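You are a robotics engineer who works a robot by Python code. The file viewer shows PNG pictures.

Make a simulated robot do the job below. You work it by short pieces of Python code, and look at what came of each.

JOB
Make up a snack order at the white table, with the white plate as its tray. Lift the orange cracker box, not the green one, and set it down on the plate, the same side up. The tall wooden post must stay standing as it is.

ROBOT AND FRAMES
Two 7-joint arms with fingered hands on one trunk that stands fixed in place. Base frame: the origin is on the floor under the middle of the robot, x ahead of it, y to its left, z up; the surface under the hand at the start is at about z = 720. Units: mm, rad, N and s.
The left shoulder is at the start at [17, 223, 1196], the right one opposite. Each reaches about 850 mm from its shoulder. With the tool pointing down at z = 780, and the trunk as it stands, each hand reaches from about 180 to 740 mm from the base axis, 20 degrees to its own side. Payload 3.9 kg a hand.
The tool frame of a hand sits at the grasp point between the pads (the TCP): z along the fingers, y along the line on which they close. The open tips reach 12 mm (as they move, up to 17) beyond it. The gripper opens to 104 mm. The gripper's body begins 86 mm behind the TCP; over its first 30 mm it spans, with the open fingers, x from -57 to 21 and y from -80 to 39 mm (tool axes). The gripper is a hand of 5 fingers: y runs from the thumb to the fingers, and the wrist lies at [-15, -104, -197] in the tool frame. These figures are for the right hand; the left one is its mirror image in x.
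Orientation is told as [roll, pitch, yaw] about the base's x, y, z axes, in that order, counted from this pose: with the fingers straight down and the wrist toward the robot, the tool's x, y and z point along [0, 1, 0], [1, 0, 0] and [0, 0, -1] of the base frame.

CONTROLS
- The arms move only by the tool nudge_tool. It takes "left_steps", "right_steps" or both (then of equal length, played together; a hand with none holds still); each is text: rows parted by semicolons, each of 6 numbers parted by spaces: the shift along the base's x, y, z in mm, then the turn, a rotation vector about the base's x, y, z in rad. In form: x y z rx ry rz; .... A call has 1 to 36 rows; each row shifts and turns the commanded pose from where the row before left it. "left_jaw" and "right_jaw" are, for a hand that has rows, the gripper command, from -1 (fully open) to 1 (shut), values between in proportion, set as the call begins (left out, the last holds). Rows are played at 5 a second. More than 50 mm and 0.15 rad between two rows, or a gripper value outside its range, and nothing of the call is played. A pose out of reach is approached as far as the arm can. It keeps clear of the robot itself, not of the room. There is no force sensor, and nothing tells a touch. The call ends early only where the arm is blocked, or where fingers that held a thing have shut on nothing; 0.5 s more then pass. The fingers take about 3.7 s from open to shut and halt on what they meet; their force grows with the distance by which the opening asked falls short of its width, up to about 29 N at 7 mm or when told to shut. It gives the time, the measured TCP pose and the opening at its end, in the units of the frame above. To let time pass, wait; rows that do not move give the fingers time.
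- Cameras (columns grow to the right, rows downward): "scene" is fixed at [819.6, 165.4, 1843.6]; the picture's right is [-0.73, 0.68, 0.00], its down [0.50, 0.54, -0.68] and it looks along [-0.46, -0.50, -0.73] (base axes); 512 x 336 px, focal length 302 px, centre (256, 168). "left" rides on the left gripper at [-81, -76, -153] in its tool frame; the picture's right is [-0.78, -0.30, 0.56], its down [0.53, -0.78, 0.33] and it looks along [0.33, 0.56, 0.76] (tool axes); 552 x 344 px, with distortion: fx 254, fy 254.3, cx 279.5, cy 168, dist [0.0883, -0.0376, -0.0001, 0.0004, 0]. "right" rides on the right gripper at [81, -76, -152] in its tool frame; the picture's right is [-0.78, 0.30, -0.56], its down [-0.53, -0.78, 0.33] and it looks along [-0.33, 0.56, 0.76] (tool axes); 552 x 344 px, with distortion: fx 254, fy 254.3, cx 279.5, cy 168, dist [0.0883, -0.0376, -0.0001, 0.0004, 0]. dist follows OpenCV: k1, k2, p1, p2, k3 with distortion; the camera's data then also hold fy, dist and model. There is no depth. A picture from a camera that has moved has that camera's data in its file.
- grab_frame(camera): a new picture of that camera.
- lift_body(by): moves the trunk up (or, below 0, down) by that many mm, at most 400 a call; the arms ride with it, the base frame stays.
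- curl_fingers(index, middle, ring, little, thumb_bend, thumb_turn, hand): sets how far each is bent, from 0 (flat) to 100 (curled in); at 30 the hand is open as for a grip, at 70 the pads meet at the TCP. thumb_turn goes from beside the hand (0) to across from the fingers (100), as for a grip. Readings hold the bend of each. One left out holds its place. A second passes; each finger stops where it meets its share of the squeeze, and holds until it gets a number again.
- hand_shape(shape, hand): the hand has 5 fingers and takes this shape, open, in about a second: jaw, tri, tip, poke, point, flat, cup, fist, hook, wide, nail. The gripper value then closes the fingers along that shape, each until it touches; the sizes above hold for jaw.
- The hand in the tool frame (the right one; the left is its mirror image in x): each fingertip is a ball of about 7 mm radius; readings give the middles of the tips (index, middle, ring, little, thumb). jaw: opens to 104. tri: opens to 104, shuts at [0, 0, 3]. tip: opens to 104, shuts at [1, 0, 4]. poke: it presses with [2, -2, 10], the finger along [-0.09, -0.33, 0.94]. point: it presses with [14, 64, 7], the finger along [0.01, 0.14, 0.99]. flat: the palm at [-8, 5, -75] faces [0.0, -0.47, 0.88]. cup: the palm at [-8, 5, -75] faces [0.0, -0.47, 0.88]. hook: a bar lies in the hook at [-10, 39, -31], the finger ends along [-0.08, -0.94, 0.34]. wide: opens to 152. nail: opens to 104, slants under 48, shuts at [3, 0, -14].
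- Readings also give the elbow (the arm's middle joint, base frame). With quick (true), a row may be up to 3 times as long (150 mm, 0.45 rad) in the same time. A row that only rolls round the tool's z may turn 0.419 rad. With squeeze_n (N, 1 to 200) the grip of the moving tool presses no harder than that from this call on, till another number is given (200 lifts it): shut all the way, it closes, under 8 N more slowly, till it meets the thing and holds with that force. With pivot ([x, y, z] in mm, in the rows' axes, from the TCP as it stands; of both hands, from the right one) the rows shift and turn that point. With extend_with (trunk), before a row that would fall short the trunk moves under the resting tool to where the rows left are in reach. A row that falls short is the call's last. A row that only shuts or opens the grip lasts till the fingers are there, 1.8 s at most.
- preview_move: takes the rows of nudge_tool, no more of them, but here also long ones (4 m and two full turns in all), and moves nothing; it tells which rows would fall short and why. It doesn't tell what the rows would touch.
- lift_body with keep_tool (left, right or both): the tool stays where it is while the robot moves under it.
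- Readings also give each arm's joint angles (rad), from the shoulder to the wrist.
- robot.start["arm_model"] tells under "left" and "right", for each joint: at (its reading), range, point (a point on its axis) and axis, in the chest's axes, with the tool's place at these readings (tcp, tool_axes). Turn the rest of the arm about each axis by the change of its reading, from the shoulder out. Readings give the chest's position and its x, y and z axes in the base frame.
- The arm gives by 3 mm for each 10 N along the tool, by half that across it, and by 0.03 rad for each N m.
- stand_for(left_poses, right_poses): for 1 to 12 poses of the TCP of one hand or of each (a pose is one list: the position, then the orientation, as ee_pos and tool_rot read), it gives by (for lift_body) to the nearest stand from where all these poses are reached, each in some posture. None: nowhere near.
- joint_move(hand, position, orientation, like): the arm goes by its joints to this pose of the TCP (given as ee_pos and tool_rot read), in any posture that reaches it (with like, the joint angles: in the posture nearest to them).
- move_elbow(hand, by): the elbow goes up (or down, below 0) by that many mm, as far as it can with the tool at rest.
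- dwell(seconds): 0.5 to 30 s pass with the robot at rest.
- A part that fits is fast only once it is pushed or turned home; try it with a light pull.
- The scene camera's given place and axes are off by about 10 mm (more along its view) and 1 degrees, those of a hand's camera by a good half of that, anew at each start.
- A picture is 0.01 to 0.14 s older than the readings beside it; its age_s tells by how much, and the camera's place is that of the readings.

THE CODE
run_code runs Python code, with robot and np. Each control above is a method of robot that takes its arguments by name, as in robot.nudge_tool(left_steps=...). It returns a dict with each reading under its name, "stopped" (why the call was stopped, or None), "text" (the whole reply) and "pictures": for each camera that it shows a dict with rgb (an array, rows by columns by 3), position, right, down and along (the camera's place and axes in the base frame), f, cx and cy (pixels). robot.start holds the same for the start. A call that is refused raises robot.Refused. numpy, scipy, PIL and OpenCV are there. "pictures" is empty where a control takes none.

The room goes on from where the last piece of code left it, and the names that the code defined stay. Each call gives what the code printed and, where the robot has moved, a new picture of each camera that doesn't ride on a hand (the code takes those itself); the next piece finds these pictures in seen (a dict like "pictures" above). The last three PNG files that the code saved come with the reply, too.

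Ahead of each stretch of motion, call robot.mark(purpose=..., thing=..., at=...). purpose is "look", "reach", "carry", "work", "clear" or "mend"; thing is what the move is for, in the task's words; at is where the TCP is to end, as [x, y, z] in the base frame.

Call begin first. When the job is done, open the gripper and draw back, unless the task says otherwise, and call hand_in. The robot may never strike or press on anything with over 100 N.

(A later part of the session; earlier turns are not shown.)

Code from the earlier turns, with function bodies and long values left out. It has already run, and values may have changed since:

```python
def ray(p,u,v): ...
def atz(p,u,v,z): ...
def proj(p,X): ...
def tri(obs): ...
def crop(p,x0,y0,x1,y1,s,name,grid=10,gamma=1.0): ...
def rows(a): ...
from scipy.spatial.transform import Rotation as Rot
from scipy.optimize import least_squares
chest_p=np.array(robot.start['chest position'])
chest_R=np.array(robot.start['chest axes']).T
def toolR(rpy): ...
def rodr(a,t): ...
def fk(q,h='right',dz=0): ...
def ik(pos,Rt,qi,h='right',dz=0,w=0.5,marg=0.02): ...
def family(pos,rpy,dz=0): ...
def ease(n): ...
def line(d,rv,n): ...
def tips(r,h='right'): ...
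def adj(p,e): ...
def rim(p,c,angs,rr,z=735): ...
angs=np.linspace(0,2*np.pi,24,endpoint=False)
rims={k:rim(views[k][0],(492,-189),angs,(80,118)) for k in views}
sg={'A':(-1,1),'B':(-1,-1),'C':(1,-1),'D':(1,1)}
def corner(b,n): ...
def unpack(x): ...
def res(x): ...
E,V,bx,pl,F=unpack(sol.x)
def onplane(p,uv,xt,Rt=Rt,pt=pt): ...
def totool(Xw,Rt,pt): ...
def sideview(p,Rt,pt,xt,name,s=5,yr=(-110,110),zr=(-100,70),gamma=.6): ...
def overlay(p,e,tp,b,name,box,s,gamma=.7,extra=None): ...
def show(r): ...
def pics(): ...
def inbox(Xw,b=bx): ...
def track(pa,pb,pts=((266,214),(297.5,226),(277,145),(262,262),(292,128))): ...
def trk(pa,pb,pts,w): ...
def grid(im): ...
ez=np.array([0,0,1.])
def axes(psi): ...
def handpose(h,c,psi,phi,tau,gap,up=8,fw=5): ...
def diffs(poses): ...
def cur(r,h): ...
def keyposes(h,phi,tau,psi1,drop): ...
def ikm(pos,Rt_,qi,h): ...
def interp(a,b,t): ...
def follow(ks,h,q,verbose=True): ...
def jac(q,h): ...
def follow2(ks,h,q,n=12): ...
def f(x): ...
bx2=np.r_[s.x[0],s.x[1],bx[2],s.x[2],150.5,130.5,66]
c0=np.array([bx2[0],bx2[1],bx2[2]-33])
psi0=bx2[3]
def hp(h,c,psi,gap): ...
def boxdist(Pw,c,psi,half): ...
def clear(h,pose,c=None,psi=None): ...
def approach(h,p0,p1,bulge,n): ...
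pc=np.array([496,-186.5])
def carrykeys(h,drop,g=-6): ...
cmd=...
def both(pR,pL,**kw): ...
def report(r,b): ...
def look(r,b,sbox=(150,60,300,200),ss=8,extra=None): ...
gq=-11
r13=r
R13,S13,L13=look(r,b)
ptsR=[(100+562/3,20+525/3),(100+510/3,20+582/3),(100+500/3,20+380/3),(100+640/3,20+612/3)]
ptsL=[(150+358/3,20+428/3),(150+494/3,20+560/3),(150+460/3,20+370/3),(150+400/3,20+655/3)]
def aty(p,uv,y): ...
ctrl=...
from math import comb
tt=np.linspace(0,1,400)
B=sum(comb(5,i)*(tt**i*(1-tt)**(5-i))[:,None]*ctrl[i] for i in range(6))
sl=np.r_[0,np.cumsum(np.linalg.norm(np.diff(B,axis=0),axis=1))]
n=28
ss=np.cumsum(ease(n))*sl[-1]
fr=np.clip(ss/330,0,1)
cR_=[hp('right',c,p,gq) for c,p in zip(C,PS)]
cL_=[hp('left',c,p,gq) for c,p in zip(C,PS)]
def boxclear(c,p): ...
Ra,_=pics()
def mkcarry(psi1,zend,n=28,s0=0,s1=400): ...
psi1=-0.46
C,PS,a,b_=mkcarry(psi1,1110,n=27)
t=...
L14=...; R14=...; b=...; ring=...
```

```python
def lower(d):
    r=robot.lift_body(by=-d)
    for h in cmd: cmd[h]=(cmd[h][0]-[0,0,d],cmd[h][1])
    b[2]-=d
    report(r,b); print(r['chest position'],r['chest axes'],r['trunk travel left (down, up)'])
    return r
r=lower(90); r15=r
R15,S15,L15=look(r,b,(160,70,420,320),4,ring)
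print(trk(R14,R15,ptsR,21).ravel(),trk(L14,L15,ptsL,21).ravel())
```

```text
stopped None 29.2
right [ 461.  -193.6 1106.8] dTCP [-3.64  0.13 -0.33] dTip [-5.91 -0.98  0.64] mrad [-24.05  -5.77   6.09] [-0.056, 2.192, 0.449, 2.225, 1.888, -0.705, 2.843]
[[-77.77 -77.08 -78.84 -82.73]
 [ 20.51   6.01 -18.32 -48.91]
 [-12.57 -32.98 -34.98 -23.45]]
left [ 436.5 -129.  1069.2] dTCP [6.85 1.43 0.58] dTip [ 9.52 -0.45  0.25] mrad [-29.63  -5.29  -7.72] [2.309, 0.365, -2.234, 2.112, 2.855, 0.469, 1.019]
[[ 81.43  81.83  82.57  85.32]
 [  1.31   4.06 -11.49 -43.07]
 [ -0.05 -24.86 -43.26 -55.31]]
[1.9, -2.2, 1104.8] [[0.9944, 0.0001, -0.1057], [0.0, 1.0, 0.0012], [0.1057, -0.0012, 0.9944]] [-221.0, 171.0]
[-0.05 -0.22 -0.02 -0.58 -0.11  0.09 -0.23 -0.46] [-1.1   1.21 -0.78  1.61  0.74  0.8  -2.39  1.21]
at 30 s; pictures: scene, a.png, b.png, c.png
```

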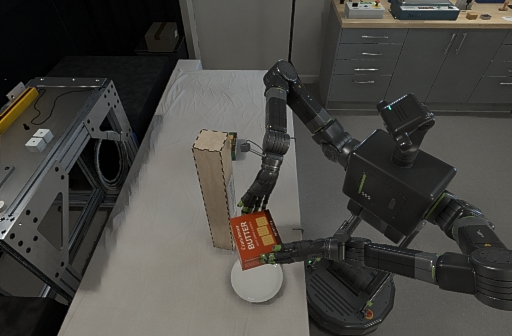

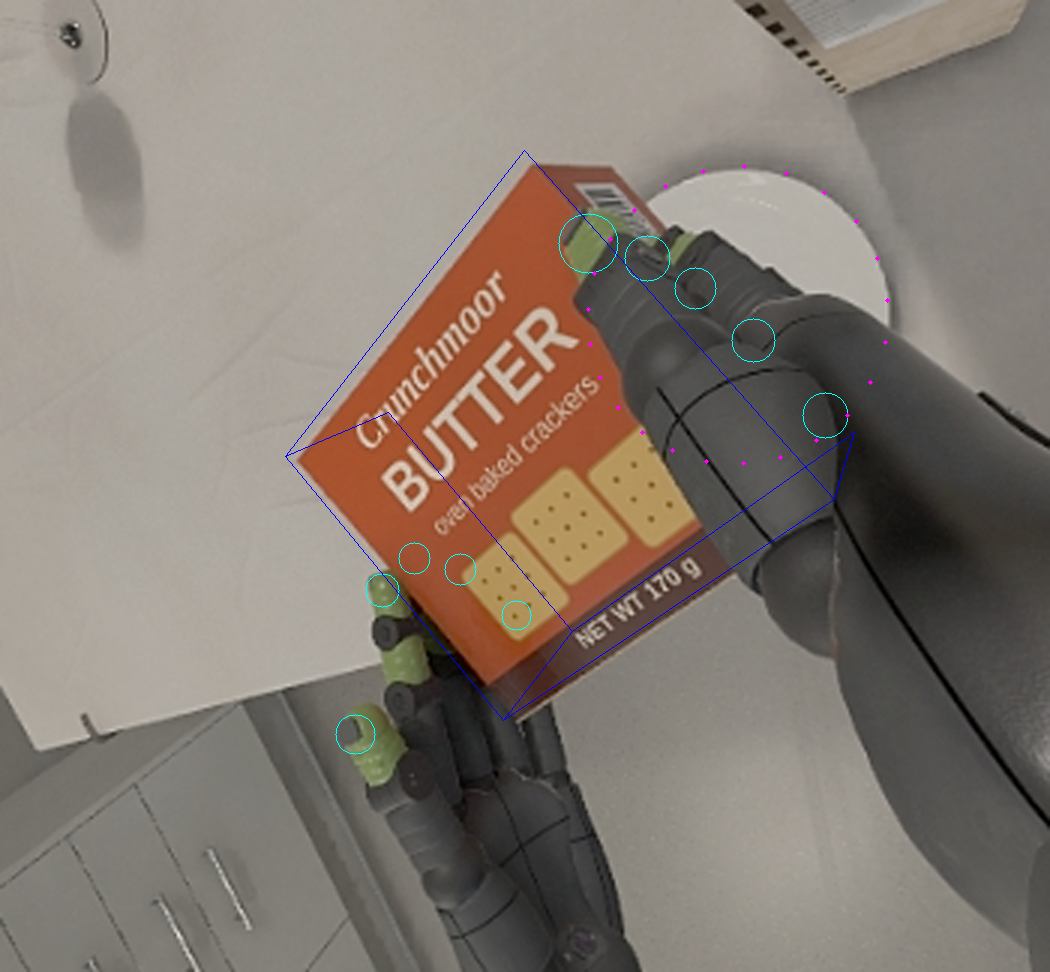

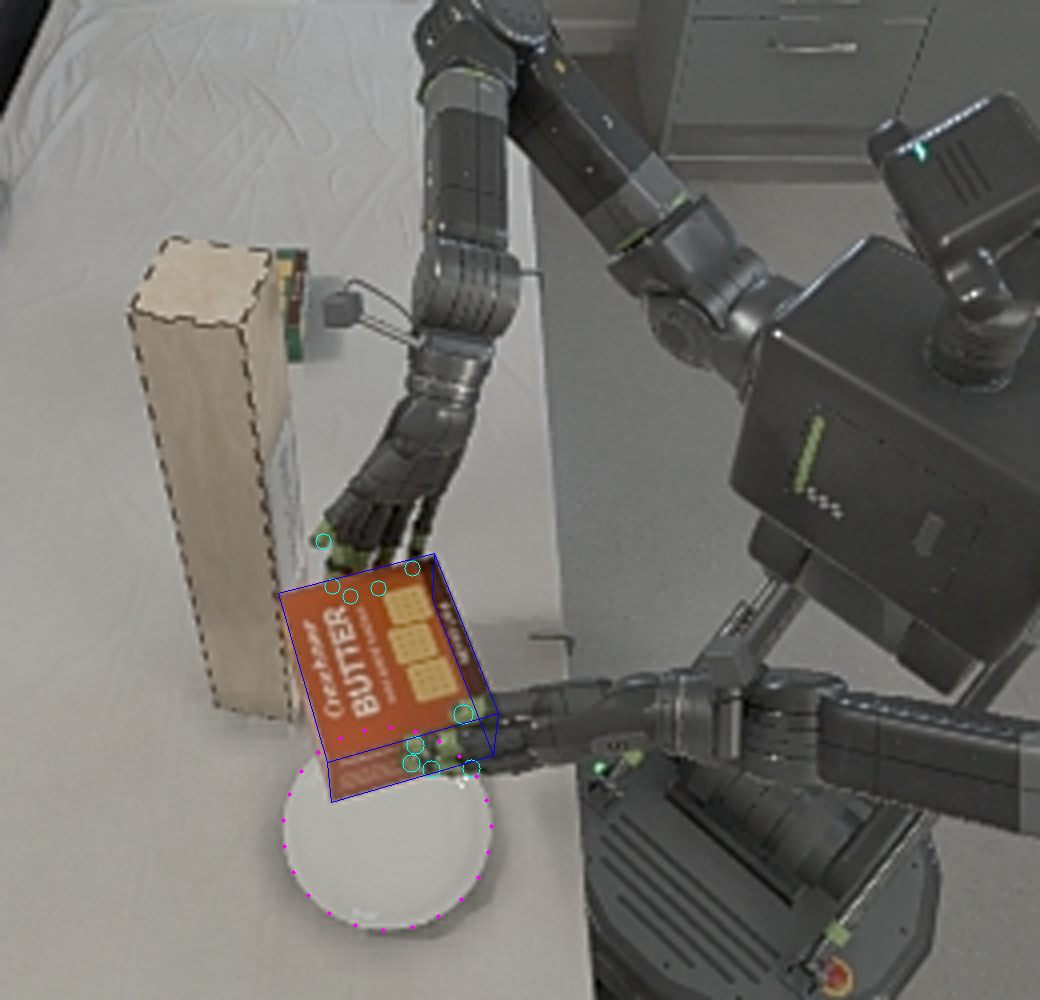

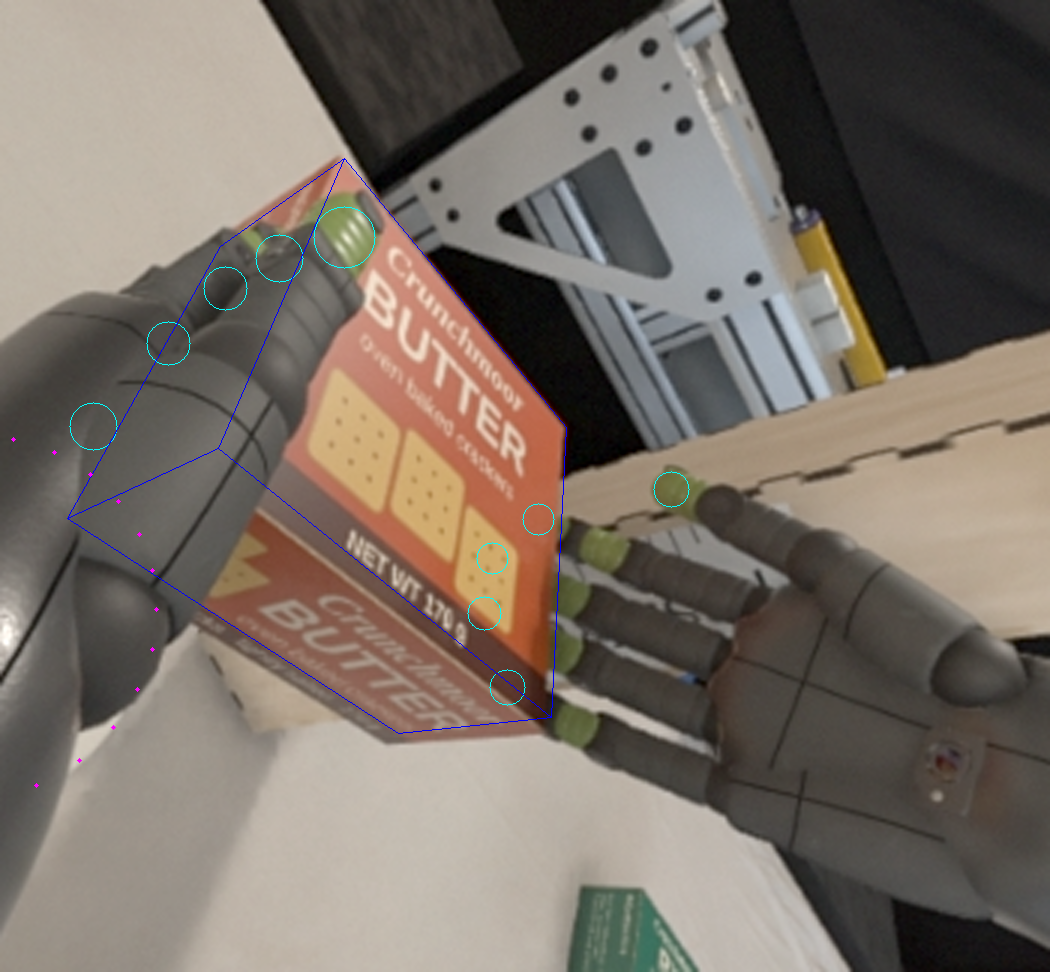

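```python
t=robot.preview_move(right_steps=rows([[0,0,-20,0,0,0]]*12),left_steps=rows([[0,0,-20,0,0,0]]*12))['text']; print([l[:200] for l in t.split('\n') if 'fingertips' not in l])
cp0,cR0=chest_p.copy(),chest_R.copy()
for k in (1,1.5):
  for more in (130,170,210):
    q={h:np.array(r15[h+'_joint angles']) for h in cmd}
    for s in np.linspace(0,1,5):
        d=more*s
        chest_p=np.array([1.9+d*.26*k,-2.2,1104.8-d]); chest_R=Rot.from_euler('y',.106+d*.0009*k).as_matrix()
        for h in cmd: q[h],e,m=ikm(cmd[h][0]-[0,0,d],cmd[h][1],q[h],h)
    for h in cmd:
        for d in np.linspace(more,248,3): q[h],e,m=ikm(cmd[h][0]-[0,0,d],cmd[h][1],q[h],h)
        print(k,more,h,q[h],round(e,2),round(m.min(),2),m.argmin()+1,fk(q[h],h)[2][3])
chest_p,chest_R=cp0,cR0
```

```text
['right hand would fall short: row 6, 8, 10, 12 (row 6: joint 1, 7 at its end (1 is at the shoulder); short by 21.0 mm and 0.017 rad; another posture of the arm reaches the last pose; with extend_with t']
1 130 right [ 0.04  2.57 -0.07  2.39  1.66 -0.01  3.  ] 22.91 0.0 7 [ 145.04 -401.88 1233.05]
1 130 left [ 2.12  0.29 -2.31  2.15  2.65  0.73  0.94] 0.02 0.21 5 [ 380.97  303.62 1054.33]
1 170 right [ 0.22  2.57 -0.05  2.45  1.73 -0.08  3.  ] 4.28 0.0 2 [ 117.59 -401.53 1198.94]
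1 170 left [ 2.36  0.24 -2.35  2.22  2.69  0.75  1.09] 0.02 0.17 5 [ 370.59  286.3  1074.12]
1 210 right [ 0.4   2.41  0.05  2.44  1.98 -0.34  2.79] 0.06 0.07 4 [  89.69 -440.36 1129.79]
1 210 left [ 2.58  0.2  -2.37  2.27  2.73  0.73  1.22] 0.03 0.13 5 [ 349.52  276.34 1083.89]
1.5 130 right [ 0.16  2.57 -0.11  2.45  1.65 -0.01  3.  ] 23.63 0.0 2 [ 144.86 -402.51 1234.11]
1.5 130 left [ 2.19  0.27 -2.32  2.2   2.68  0.78  0.93] 0.02 0.18 5 [ 396.88  298.33 1057.91]
1.5 170 right [ 0.37  2.57 -0.08  2.51  1.73 -0.09  3.  ] 3.97 0.0 2 [ 117.99 -402.18 1197.17]
1.5 170 left [ 2.47  0.2  -2.36  2.29  2.73  0.82  1.09] 0.02 0.13 5 [ 387.97  276.32 1081.89]
1.5 210 right [ 0.62  2.39  0.    2.51  2.   -0.39  2.78] 0.07 0.0 4 [  87.53 -447.13 1117.62]
1.5 210 left [ 2.69  0.2  -2.33  2.35  2.82  0.79  1.15] 0.03 0.05 5 [ 372.72  275.79 1083.95]
at 30 s; pictures: scene
```

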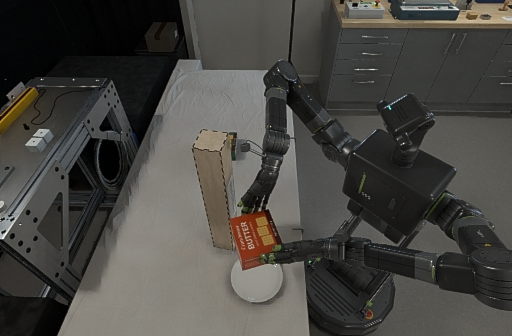

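```python
r=lower(212); r16=r
R16,S16,L16=look(r,b,(170,130,400,336),5,ring)
print(trk(R15,R16,ptsR,21).ravel(),trk(L15,L16,ptsL,21).ravel())
```

```text
stopped None 31.9
right [ 458.8 -192.5  955.4] dTCP [-3.63 -2.33 60.27] dTip [-5.89 -3.15 61.36] mrad [-23.77  -7.29   3.51] [0.452, 2.025, 0.494, 2.377, 1.946, -0.955, 2.906]
[[-79.02 -78.4  -78.88 -82.83]
 [ 17.55   3.38 -20.49 -51.09]
 [ 48.33  27.33  25.69  37.16]]
left [ 434.  -128.2  917.8] dTCP [ 6.45 -1.16 61.18] dTip [ 9.61 -3.   61.63] mrad [-34.24  -1.41  -1.29] [2.855, 0.264, -2.307, 2.34, 2.899, 0.639, 1.229]
[[ 82.27  81.33  81.95  85.52]
 [ -0.86   1.63 -15.19 -45.48]
 [ 62.21  36.49  20.08   5.88]]
[74.7, -2.0, 936.5] [[0.9335, 0.0005, -0.3586], [0.0, 1.0, 0.0013], [0.3586, -0.0012, 0.9335]] [-69.0, 322.0]
[ 0.08 -0.37 -0.06 -0.29  0.29 -0.5   0.07 -0.31] [-0.38 -0.92 -0.31 -0.69 25.09 -7.74  0.16 -0.87]
at 32 s; pictures: scene, a.png, b.png, c.png
```

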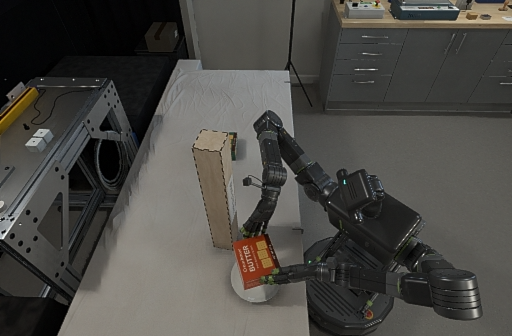

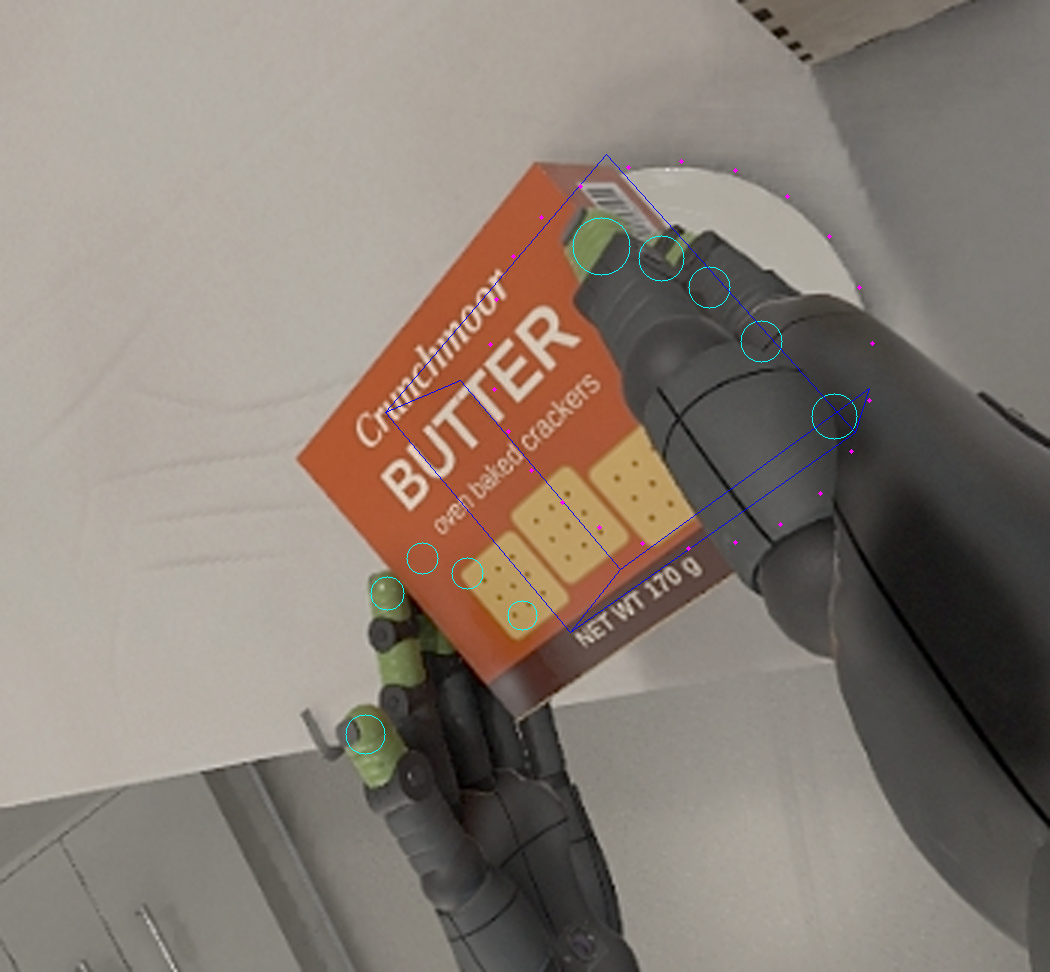

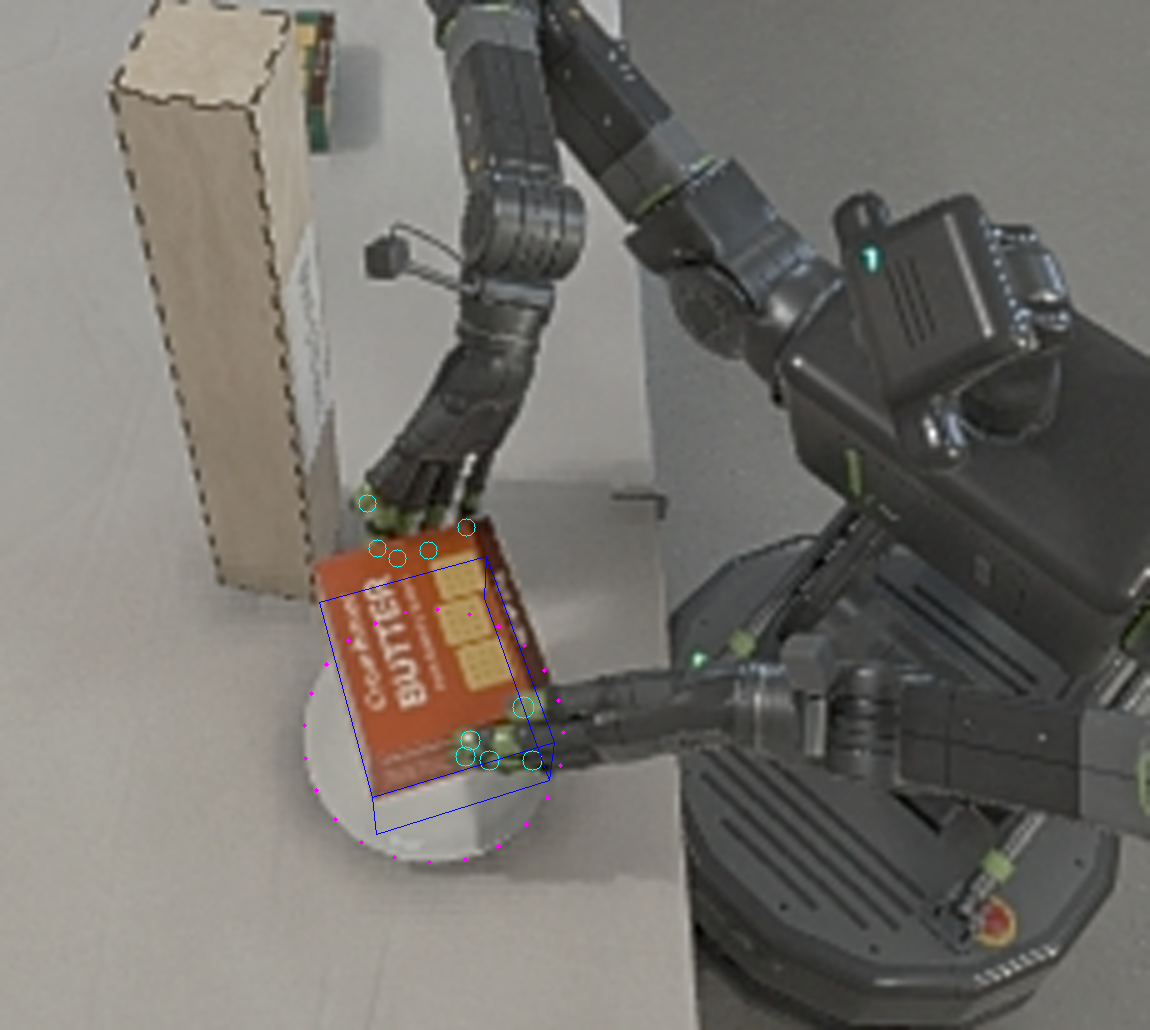

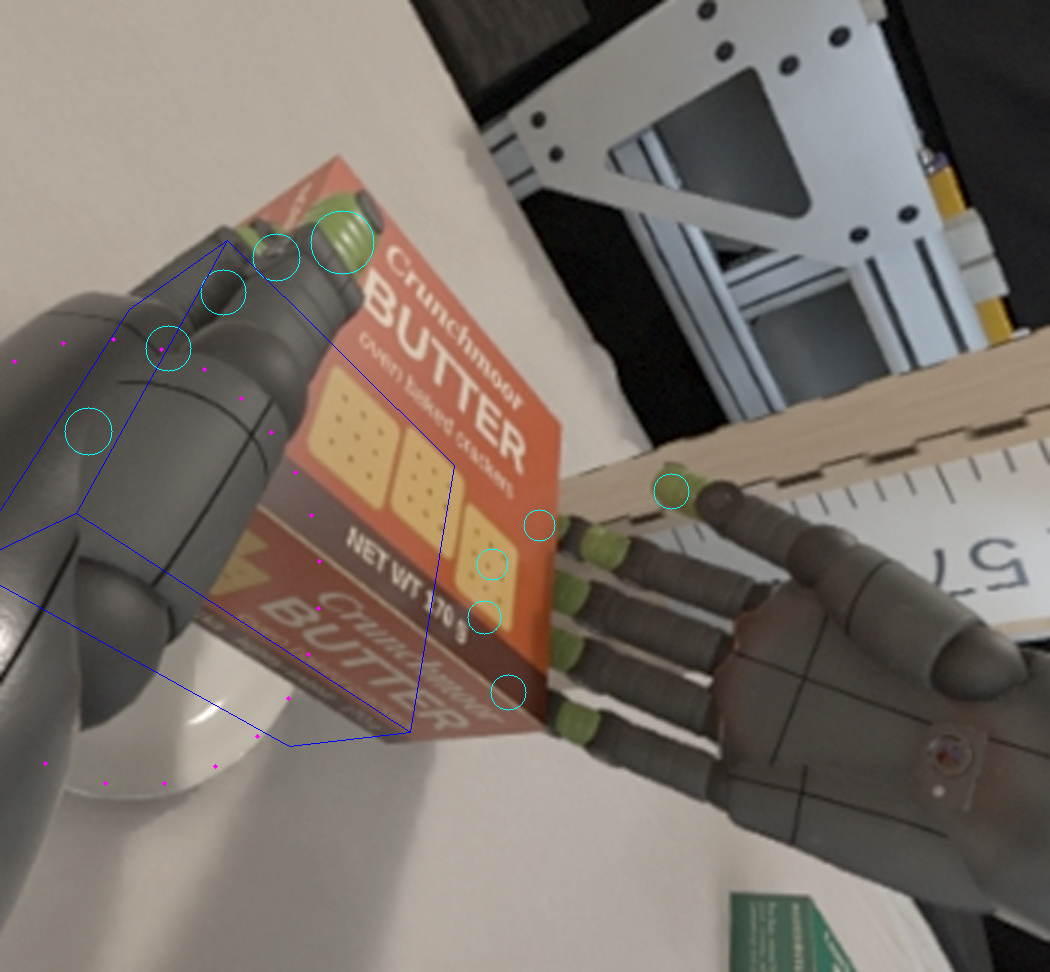

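```python
print(r16['text'])
for h in cmd: cmd[h]=(cmd[h][0]+[0,0,60],cmd[h][1])
b[2]+=60; zc=b[2]-33
chest_p=np.array(r16['chest position']); chest_R=np.array(r16['chest axes']).T
for p2 in (-0.46,-0.40,-0.34):
    seq=[(zc-120*t,psi1+(p2-psi1)*min(1,t*1.3)) for t in np.linspace(0,1,13)[1:]]
    ks={h:[cmd[h]]+[hp(h,[*pc,z],p,gq) for z,p in seq] for h in cmd}
    t=robot.preview_move(right_steps=rows(diffs(ks['right'])),left_steps=rows(diffs(ks['left'])))['text']; print(p2,t)
    for h in cmd: print(h,follow(ks[h][::5],h,np.array(r16[h+'_joint angles'])))
```

```text
time_s: 31.9
left_ee_pos: [434.0, -128.2, 917.8]
left_tool_rot: [-1.449, 0.31, -0.073]
left_width: 0.0
left_shape: flat
left_bend: [0.0, 0.0, 1.0, 1.0, 32.0, 0.0]
left_fingertips: [[-12.6, 96.2, -24.6], [10.9, 105.9, -19.9], [31.9, 96.3, -24.3], [55.2, 75.2, -36.3], [-40.8, 56.5, -46.6]]
left_joint angles: [2.855, 0.264, -2.307, 2.34, 2.899, 0.639, 1.229]
left_elbow: [313.5, 291.0, 1170.8]
left hand out of reach, approached as far as the arm can: row 1
right_ee_pos: [458.8, -192.5, 955.4]
right_tool_rot: [0.979, 0.977, -1.135]
right_width: 96.0
right_shape: flat
right_bend: [0.0, 0.0, 0.0, 0.0, 71.0, 0.0]
right_fingertips: [[11.7, 95.8, -25.3], [-10.6, 106.8, -20.4], [-32.5, 97.9, -24.1], [-54.3, 76.4, -36.2], [39.9, 55.8, -46.7]]
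right_joint angles: [0.452, 2.025, 0.494, 2.377, 1.946, -0.955, 2.906]
right_elbow: [113.7, -513.8, 1077.9]
trunk travel left (down, up): [-69.0, 322.0]
chest position: [74.7, -2.0, 936.5]
chest axes: [[0.9335, 0.0005, -0.3586], [0.0, 1.0, 0.0013], [0.3586, -0.0012, 0.9335]]
-0.46 right hand would fall short: row 8, 9, 10, 12 (row 8: joint 4, 7 at its end (1 is at the shoulder); short by 7.0 mm and 0.0 rad; the last pose is in reach with the trunk moved by 50.0 mm; with extend_with the robot looks for a place from which the rows are in reach)
left fingertips at the last pose, as now bent (base frame): [[531.0, -120.0, 782.0], [533.0, -124.0, 756.0], [520.0, -115.0, 740.0], [493.0, -97.0, 726.0], [505.0, -98.0, 824.0]]
right fingertips at the last pose, as now bent (base frame): [[481.0, -260.0, 768.0], [469.0, -253.0, 748.0], [447.0, -243.0, 745.0], [416.0, -234.0, 757.0], [481.0, -269.0, 821.0]]
right [[   0.56    2.37    0.04    2.48    2.     -0.41    2.78    0.05    0.03    4.     87.   -450.   1158.    314.   -287.   1042.  ]
 [   0.39    2.57   -0.09    2.51    1.77   -0.08    2.95    9.12    0.      4.    126.   -402.   1197.    324.   -291.    997.  ]]
left [[   2.67    0.21   -2.34    2.32    2.79    0.76    1.18    0.03    0.07    5.    362.    277.   1129.    357.     73.    906.  ]
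 [   2.48    0.2    -2.35    2.3     2.74    0.85    1.06    0.02    0.12    5.    398.    276.   1076.    357.     73.    856.  ]]
-0.4 right hand would fall short: row 11 (row 11: joint 4 at its end (1 is at the shoulder); short by 11.0 mm and 0.0 rad; the last pose is in reach with the trunk moved by 50.0 mm; with extend_with the robot looks for a place from which the rows are in reach)
left fingertips at the last pose, as now bent (base frame): [[527.0, -118.0, 782.0], [529.0, -121.0, 756.0], [516.0, -113.0, 740.0], [488.0, -98.0, 726.0], [500.0, -98.0, 824.0]]
right fingertips at the last pose, as now bent (base frame): [[485.0, -261.0, 768.0], [473.0, -254.0, 748.0], [450.0, -246.0, 745.0], [419.0, -238.0, 757.0], [486.0, -270.0, 821.0]]
right [[   0.56    2.3     0.05    2.47    1.99   -0.47    2.74    0.04    0.05    4.     90.   -467.   1141.    318.   -293.   1042.  ]
 [   0.43    2.16    0.02    2.51    1.6    -0.47    2.96    1.8     0.      4.    121.   -494.   1106.    323.   -298.    993.  ]]
left [[   2.69    0.17   -2.34    2.34    2.85    0.81    1.18    0.04    0.01    5.    359.    265.   1135.    349.     68.    906.  ]
 [   2.51    0.13   -2.36    2.33    2.83    0.96    1.08    0.03    0.03    5.    395.    252.   1087.    342.     64.    856.  ]]
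-0.34 every row is in reach
left fingertips at the last pose, as now bent (base frame): [[523.0, -116.0, 782.0], [525.0, -120.0, 756.0], [511.0, -113.0, 740.0], [483.0, -99.0, 726.0], [495.0, -98.0, 824.0]]
right fingertips at the last pose, as now bent (base frame): [[490.0, -261.0, 768.0], [478.0, -255.0, 748.0], [454.0, -248.0, 745.0], [423.0, -242.0, 757.0], [491.0, -270.0, 821.0]]
right [[   0.56    2.24    0.06    2.45    2.     -0.52    2.69    0.03    0.06    4.     93.   -479.   1126.    321.   -298.   1042.  ]
 [   0.45    2.22   -0.05    2.49    1.77   -0.36    2.73    0.05    0.03    4.    117.   -483.   1122.    328.   -308.    992.  ]]
left [[   2.77    0.08   -2.38    2.36    2.86    0.88    1.3     0.05    0.      5.    344.    235.   1155.    341.     63.    906.  ]
 [   2.75   -0.2    -2.51    2.35    2.86    1.14    1.49    0.28    0.      5.    343.    148.   1143.    327.     54.    856.  ]]
at 32 s; pictures: scene
```

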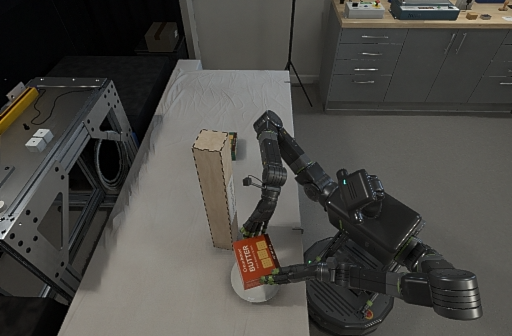

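```python
crop(R16,180,50,400,280,5,'a.png',gamma=.8)
crop(L16,100,60,350,300,4,'b.png',gamma=.8)
crop(S16,222,222,292,310,12,'c.png',gamma=.8)
```

```text
at 32 s; pictures: a.png, b.png, c.png
```

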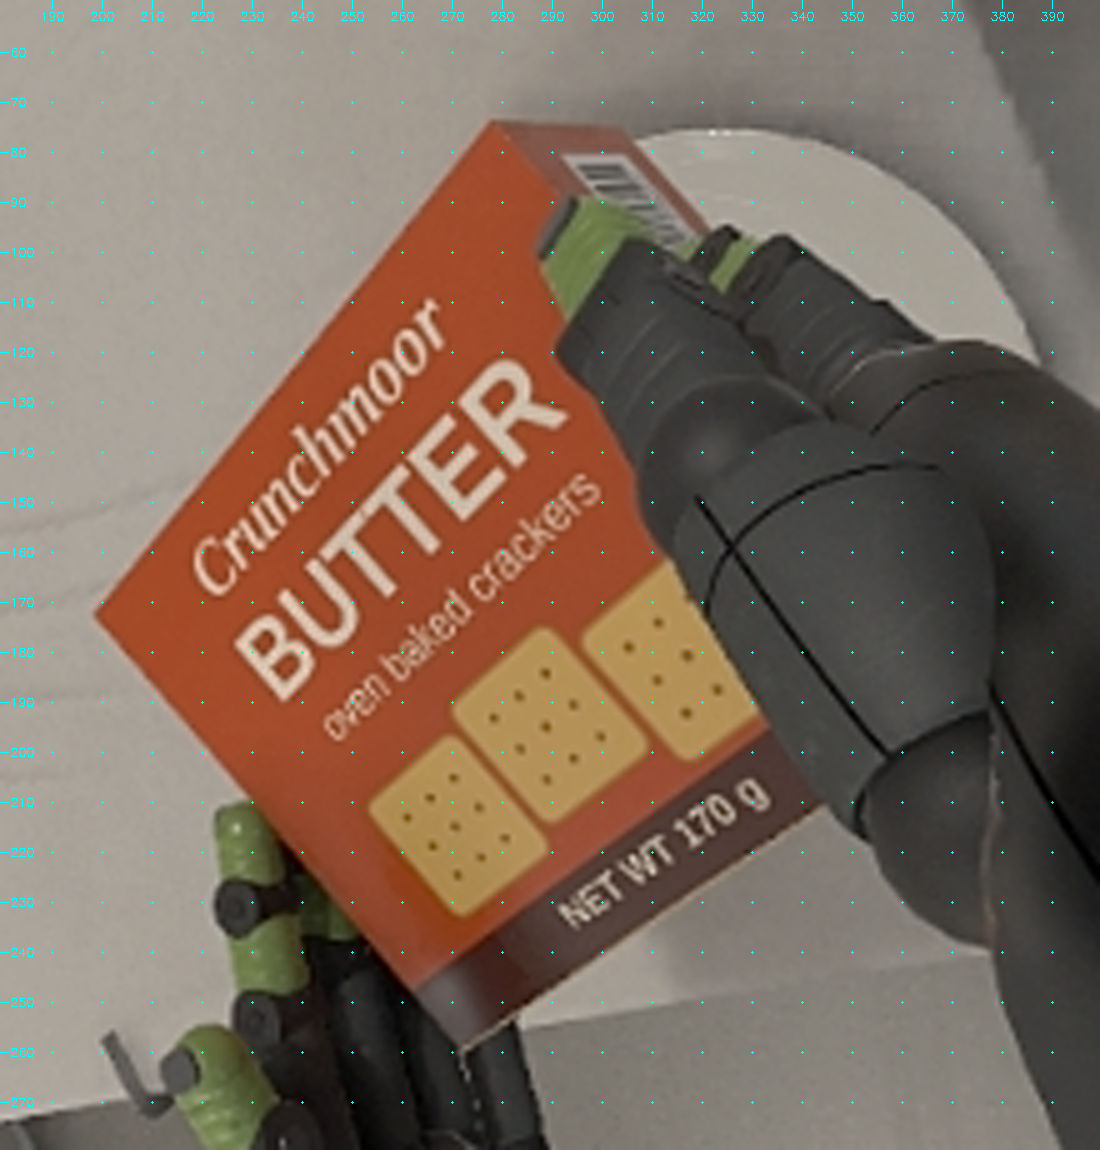

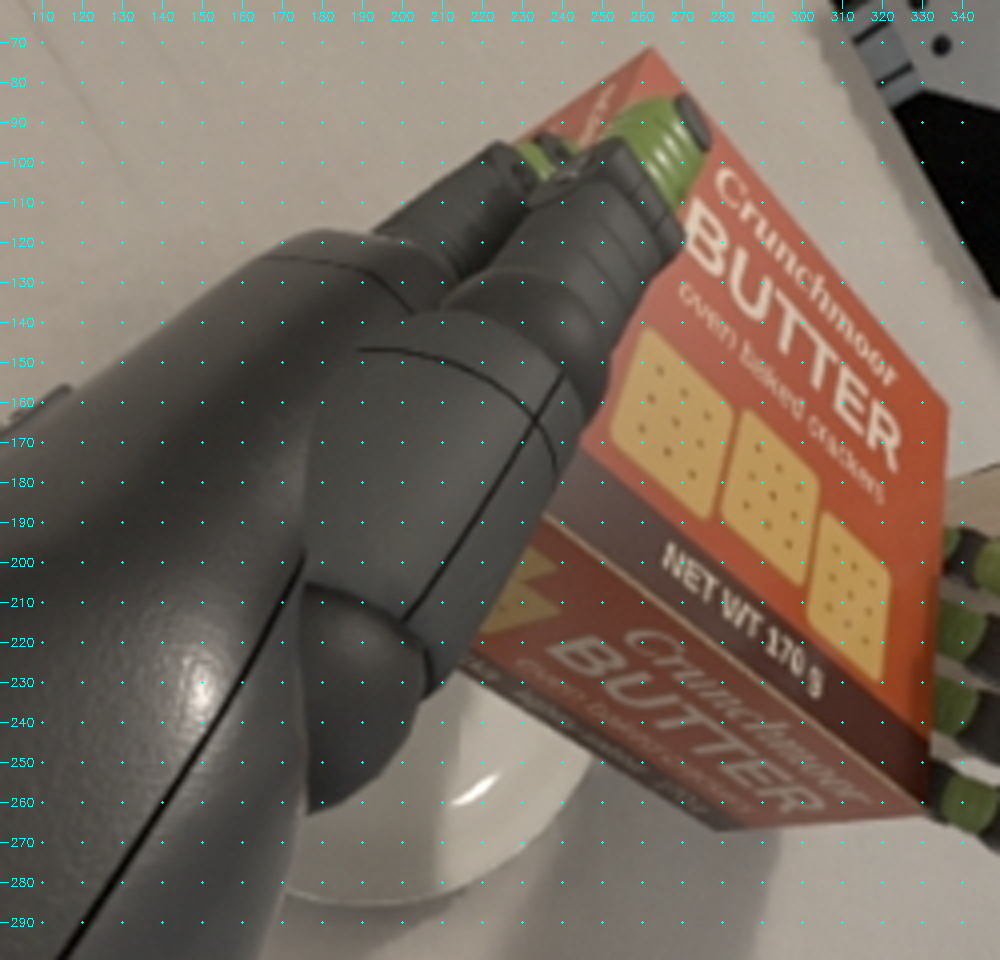

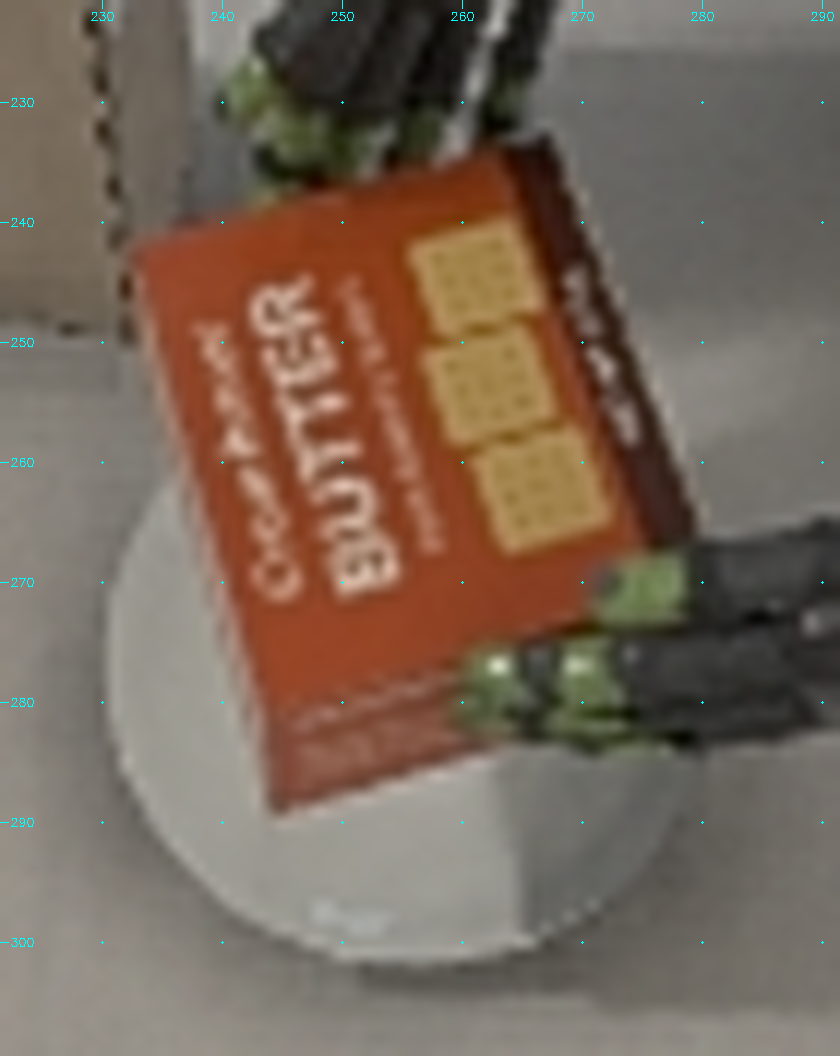

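```python
bo=[('A','R',(278.3,73.6)),('Ab','R',(304,74.6)),('D','R',(198.2,172.2)),('C','R',(272,259.7)),
    ('D','L',(262,71)),('A','L',(337,161)),('B','L',(331.7,262.3)),('Bb','L',(279,267.3)),
    ('A','S',(232.5,242.2)),('B','S',(267.3,232.6)),('Db','S',(244,289.6))]
crs=[('cr1','R',(270.4,214.7)),('cr2','R',(288.7,194.8)),('cr1','L',(268.5,165)),('cr2','L',(292.6,183)),('cr1','S',(266.7,262.3)),('cr2','S',(262.2,253.5))]
crl={k:inbox(F[k][None],bx)[0]+[0,0,33] for k in ('cr1','cr2')}
ro={'R':[(308,77.2),(322,75.3),(340,77.3),(355,83.3),(370,94.3),(380,107),(386,119.5)],'L':[(172,282),(185,285.3),(200,285.8),(215,282.5),(230,273),(240,262),(246.5,251)],'S':list(rims['S'])}
def loc(n): s=sg[n[0]]; return np.array([s[0]*75.2,s[1]*65.2,33 if len(n)==1 else -33])
def bpose(x):
    ex,ey=axes(psi1); M=Rot.from_rotvec(x[3:6]).as_matrix()@np.c_[ex,ey,ez]
    return lambda l: x[:3]+M@l
def f(x):
    cams={'R':adj(adj(R16,E['r']),x[10:16]),'L':adj(adj(L16,E['l']),x[16:22]),'S':adj(V['S'],x[22:28])}
    T=bpose(x); o=[x[10:13]/2,x[13:16]/.004,x[16:19]/4,x[19:22]/.008,x[22:25]/3,x[25:28]/.003]
    o+=[(proj(cams[c],T(loc(n)))[0]-uv)/.6 for n,c,uv in bo]+[(proj(cams[c],T(crl[n]))[0]-uv)/.6 for n,c,uv in crs]
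    for c,uvs in ro.items(): o.append([(np.linalg.norm(atz(cams[c],*uv,x[8])[:2]-x[6:8])-x[9])/(2.5 if c=='S' else 1.2) for uv in uvs])
    for v in ('R0','L0'): o.append([(np.linalg.norm(atz(V[v],*uv,x[8])[:2]-x[6:8])-x[9])/10 for uv in rims[v]])
    return np.concatenate(o)
s=least_squares(f,np.r_[pc,zc,0,0,0,pl,np.zeros(18)],x_scale='jac'); xs=s.x
Cv=np.linalg.inv(s.jac.T@s.jac)
print('box',xs[:3],xs[3:6]*1000,'plate',xs[6:10],np.sqrt(np.diag(Cv))[:10],s.cost); print(xs[10:])
T=bpose(xs)
for n in ('Ab','Bb','Cb','Db'): print(n,T(loc(n)))
print('little',tips(r16,'left')[3])
print('camera clr',[clear('right',hp('right',[*pc,775],p,gq))[1] for p in (-.46,-.4,-.37)])
```

```text
box [ 494.73 -184.26  866.83] [  8.41 -23.02   6.51] plate [ 495.21 -185.07  742.26   98.88] [1.43 1.42 1.83 0.01 0.01 0.   1.5  1.45 2.59 0.48] 32.49733112740766
[-0.41 -0.66 -1.41  0.   -0.   -0.   -1.54  0.57  5.44  0.    0.    0.01  0.58  0.49 -0.67  0.    0.   -0.  ]
Ab [ 521.15 -280.14  833.62]
Bb [ 403.96 -223.01  831.41]
Cb [469.82 -87.82 834.07]
Db [ 587.02 -144.96  836.28]
little [493.21 -89.68 846.88]
camera clr [np.float64(34.33065801038613), np.float64(26.787236832212344), np.float64(23.09472977261902)]
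at 32 s; pictures: none, as the robot has not moved
```

```python
cb=xs[:3].copy()
def rigid(p,d,rv):
    Q=Rot.from_rotvec(rv).as_matrix(); return (cb+d+Q@(p[0]-cb),Q@p[1])
dz=np.cumsum([6,12,15,16,15,11,8,5,3,2.]); fr=np.clip(dz/75,0,1)
dxy=xs[6:8]-xs[:2]; rvf=np.array([-0.006,0.018,0.075])
ks={h:[rigid(cmd[h],np.r_[dxy*f_,-z],rvf*f_) for z,f_ in zip(np.r_[dz,98,103,108],np.r_[fr,1,1,1])] for h in cmd}
t=robot.preview_move(right_steps=rows(diffs([cmd['right']]+ks['right'])),left_steps=rows(diffs([cmd['left']]+ks['left'])))['text']; print(t)
if t.startswith('every row'):
    robot.mark(purpose='carry',thing='orange cracker box',at=[round(float(v)) for v in ks['right'][9][0]])
    r=both(ks['right'][:10],ks['left'][:10]); r17=r
    b=np.r_[xs[6:8],xs[2]+33-93,psi1+xs[5]+.075,bx2[4:]]
    ring=np.c_[xs[6]+xs[9]*np.cos(angs),xs[7]+xs[9]*np.sin(angs),np.full(24,xs[8])]
    report(r,b); print([l for l in r['text'].split('\n') if 'reach' in l])
    R17,S17,L17=look(r,b,(195,180,325,320),8,ring)
    print(trk(R16,R17,ptsR,21).ravel(),trk(L16,L17,ptsL,21).ravel())
```

```text
every row is in reach
left fingertips at the last pose, as now bent (base frame): [[527.0, -118.0, 793.0], [529.0, -122.0, 768.0], [515.0, -114.0, 751.0], [487.0, -99.0, 738.0], [501.0, -98.0, 835.0]]
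right fingertips at the last pose, as now bent (base frame): [[488.0, -262.0, 781.0], [475.0, -255.0, 761.0], [452.0, -247.0, 758.0], [421.0, -240.0, 771.0], [489.0, -270.0, 834.0]]
stopped None 34.7
right [ 463.  -195.4  863.6] dTCP [-3.1  -1.02  0.86] dTip [-5.53 -2.    2.06] mrad [-25.97  -6.24   4.34] [0.321, 1.906, 0.304, 2.485, 1.628, -0.822, 2.915]
[[-79.98 -78.94 -79.41 -83.34]
 [ 20.65   6.56 -19.11 -48.17]
 [ -9.17 -28.72 -30.47 -19.3 ]]
left [ 434.1 -133.2  826.6] dTCP [7.65 1.37 2.11] dTip [10.75 -0.34  2.65] mrad [-33.69  -5.11   0.61] [2.552, 0.133, -2.358, 2.351, 2.89, 0.974, 1.098]
[[ 81.66  80.03  81.91  85.09]
 [  4.28   8.35  -8.85 -40.42]
 [  3.91 -21.95 -40.04 -52.49]]
[]
[-0.73  0.58 -0.75  0.54 -0.69  0.51 -0.73  0.67] [1.03 0.02 1.06 0.25 0.51 0.25 1.21 0.47]
at 35 s; pictures: scene, a.png, b.png, c.png
```

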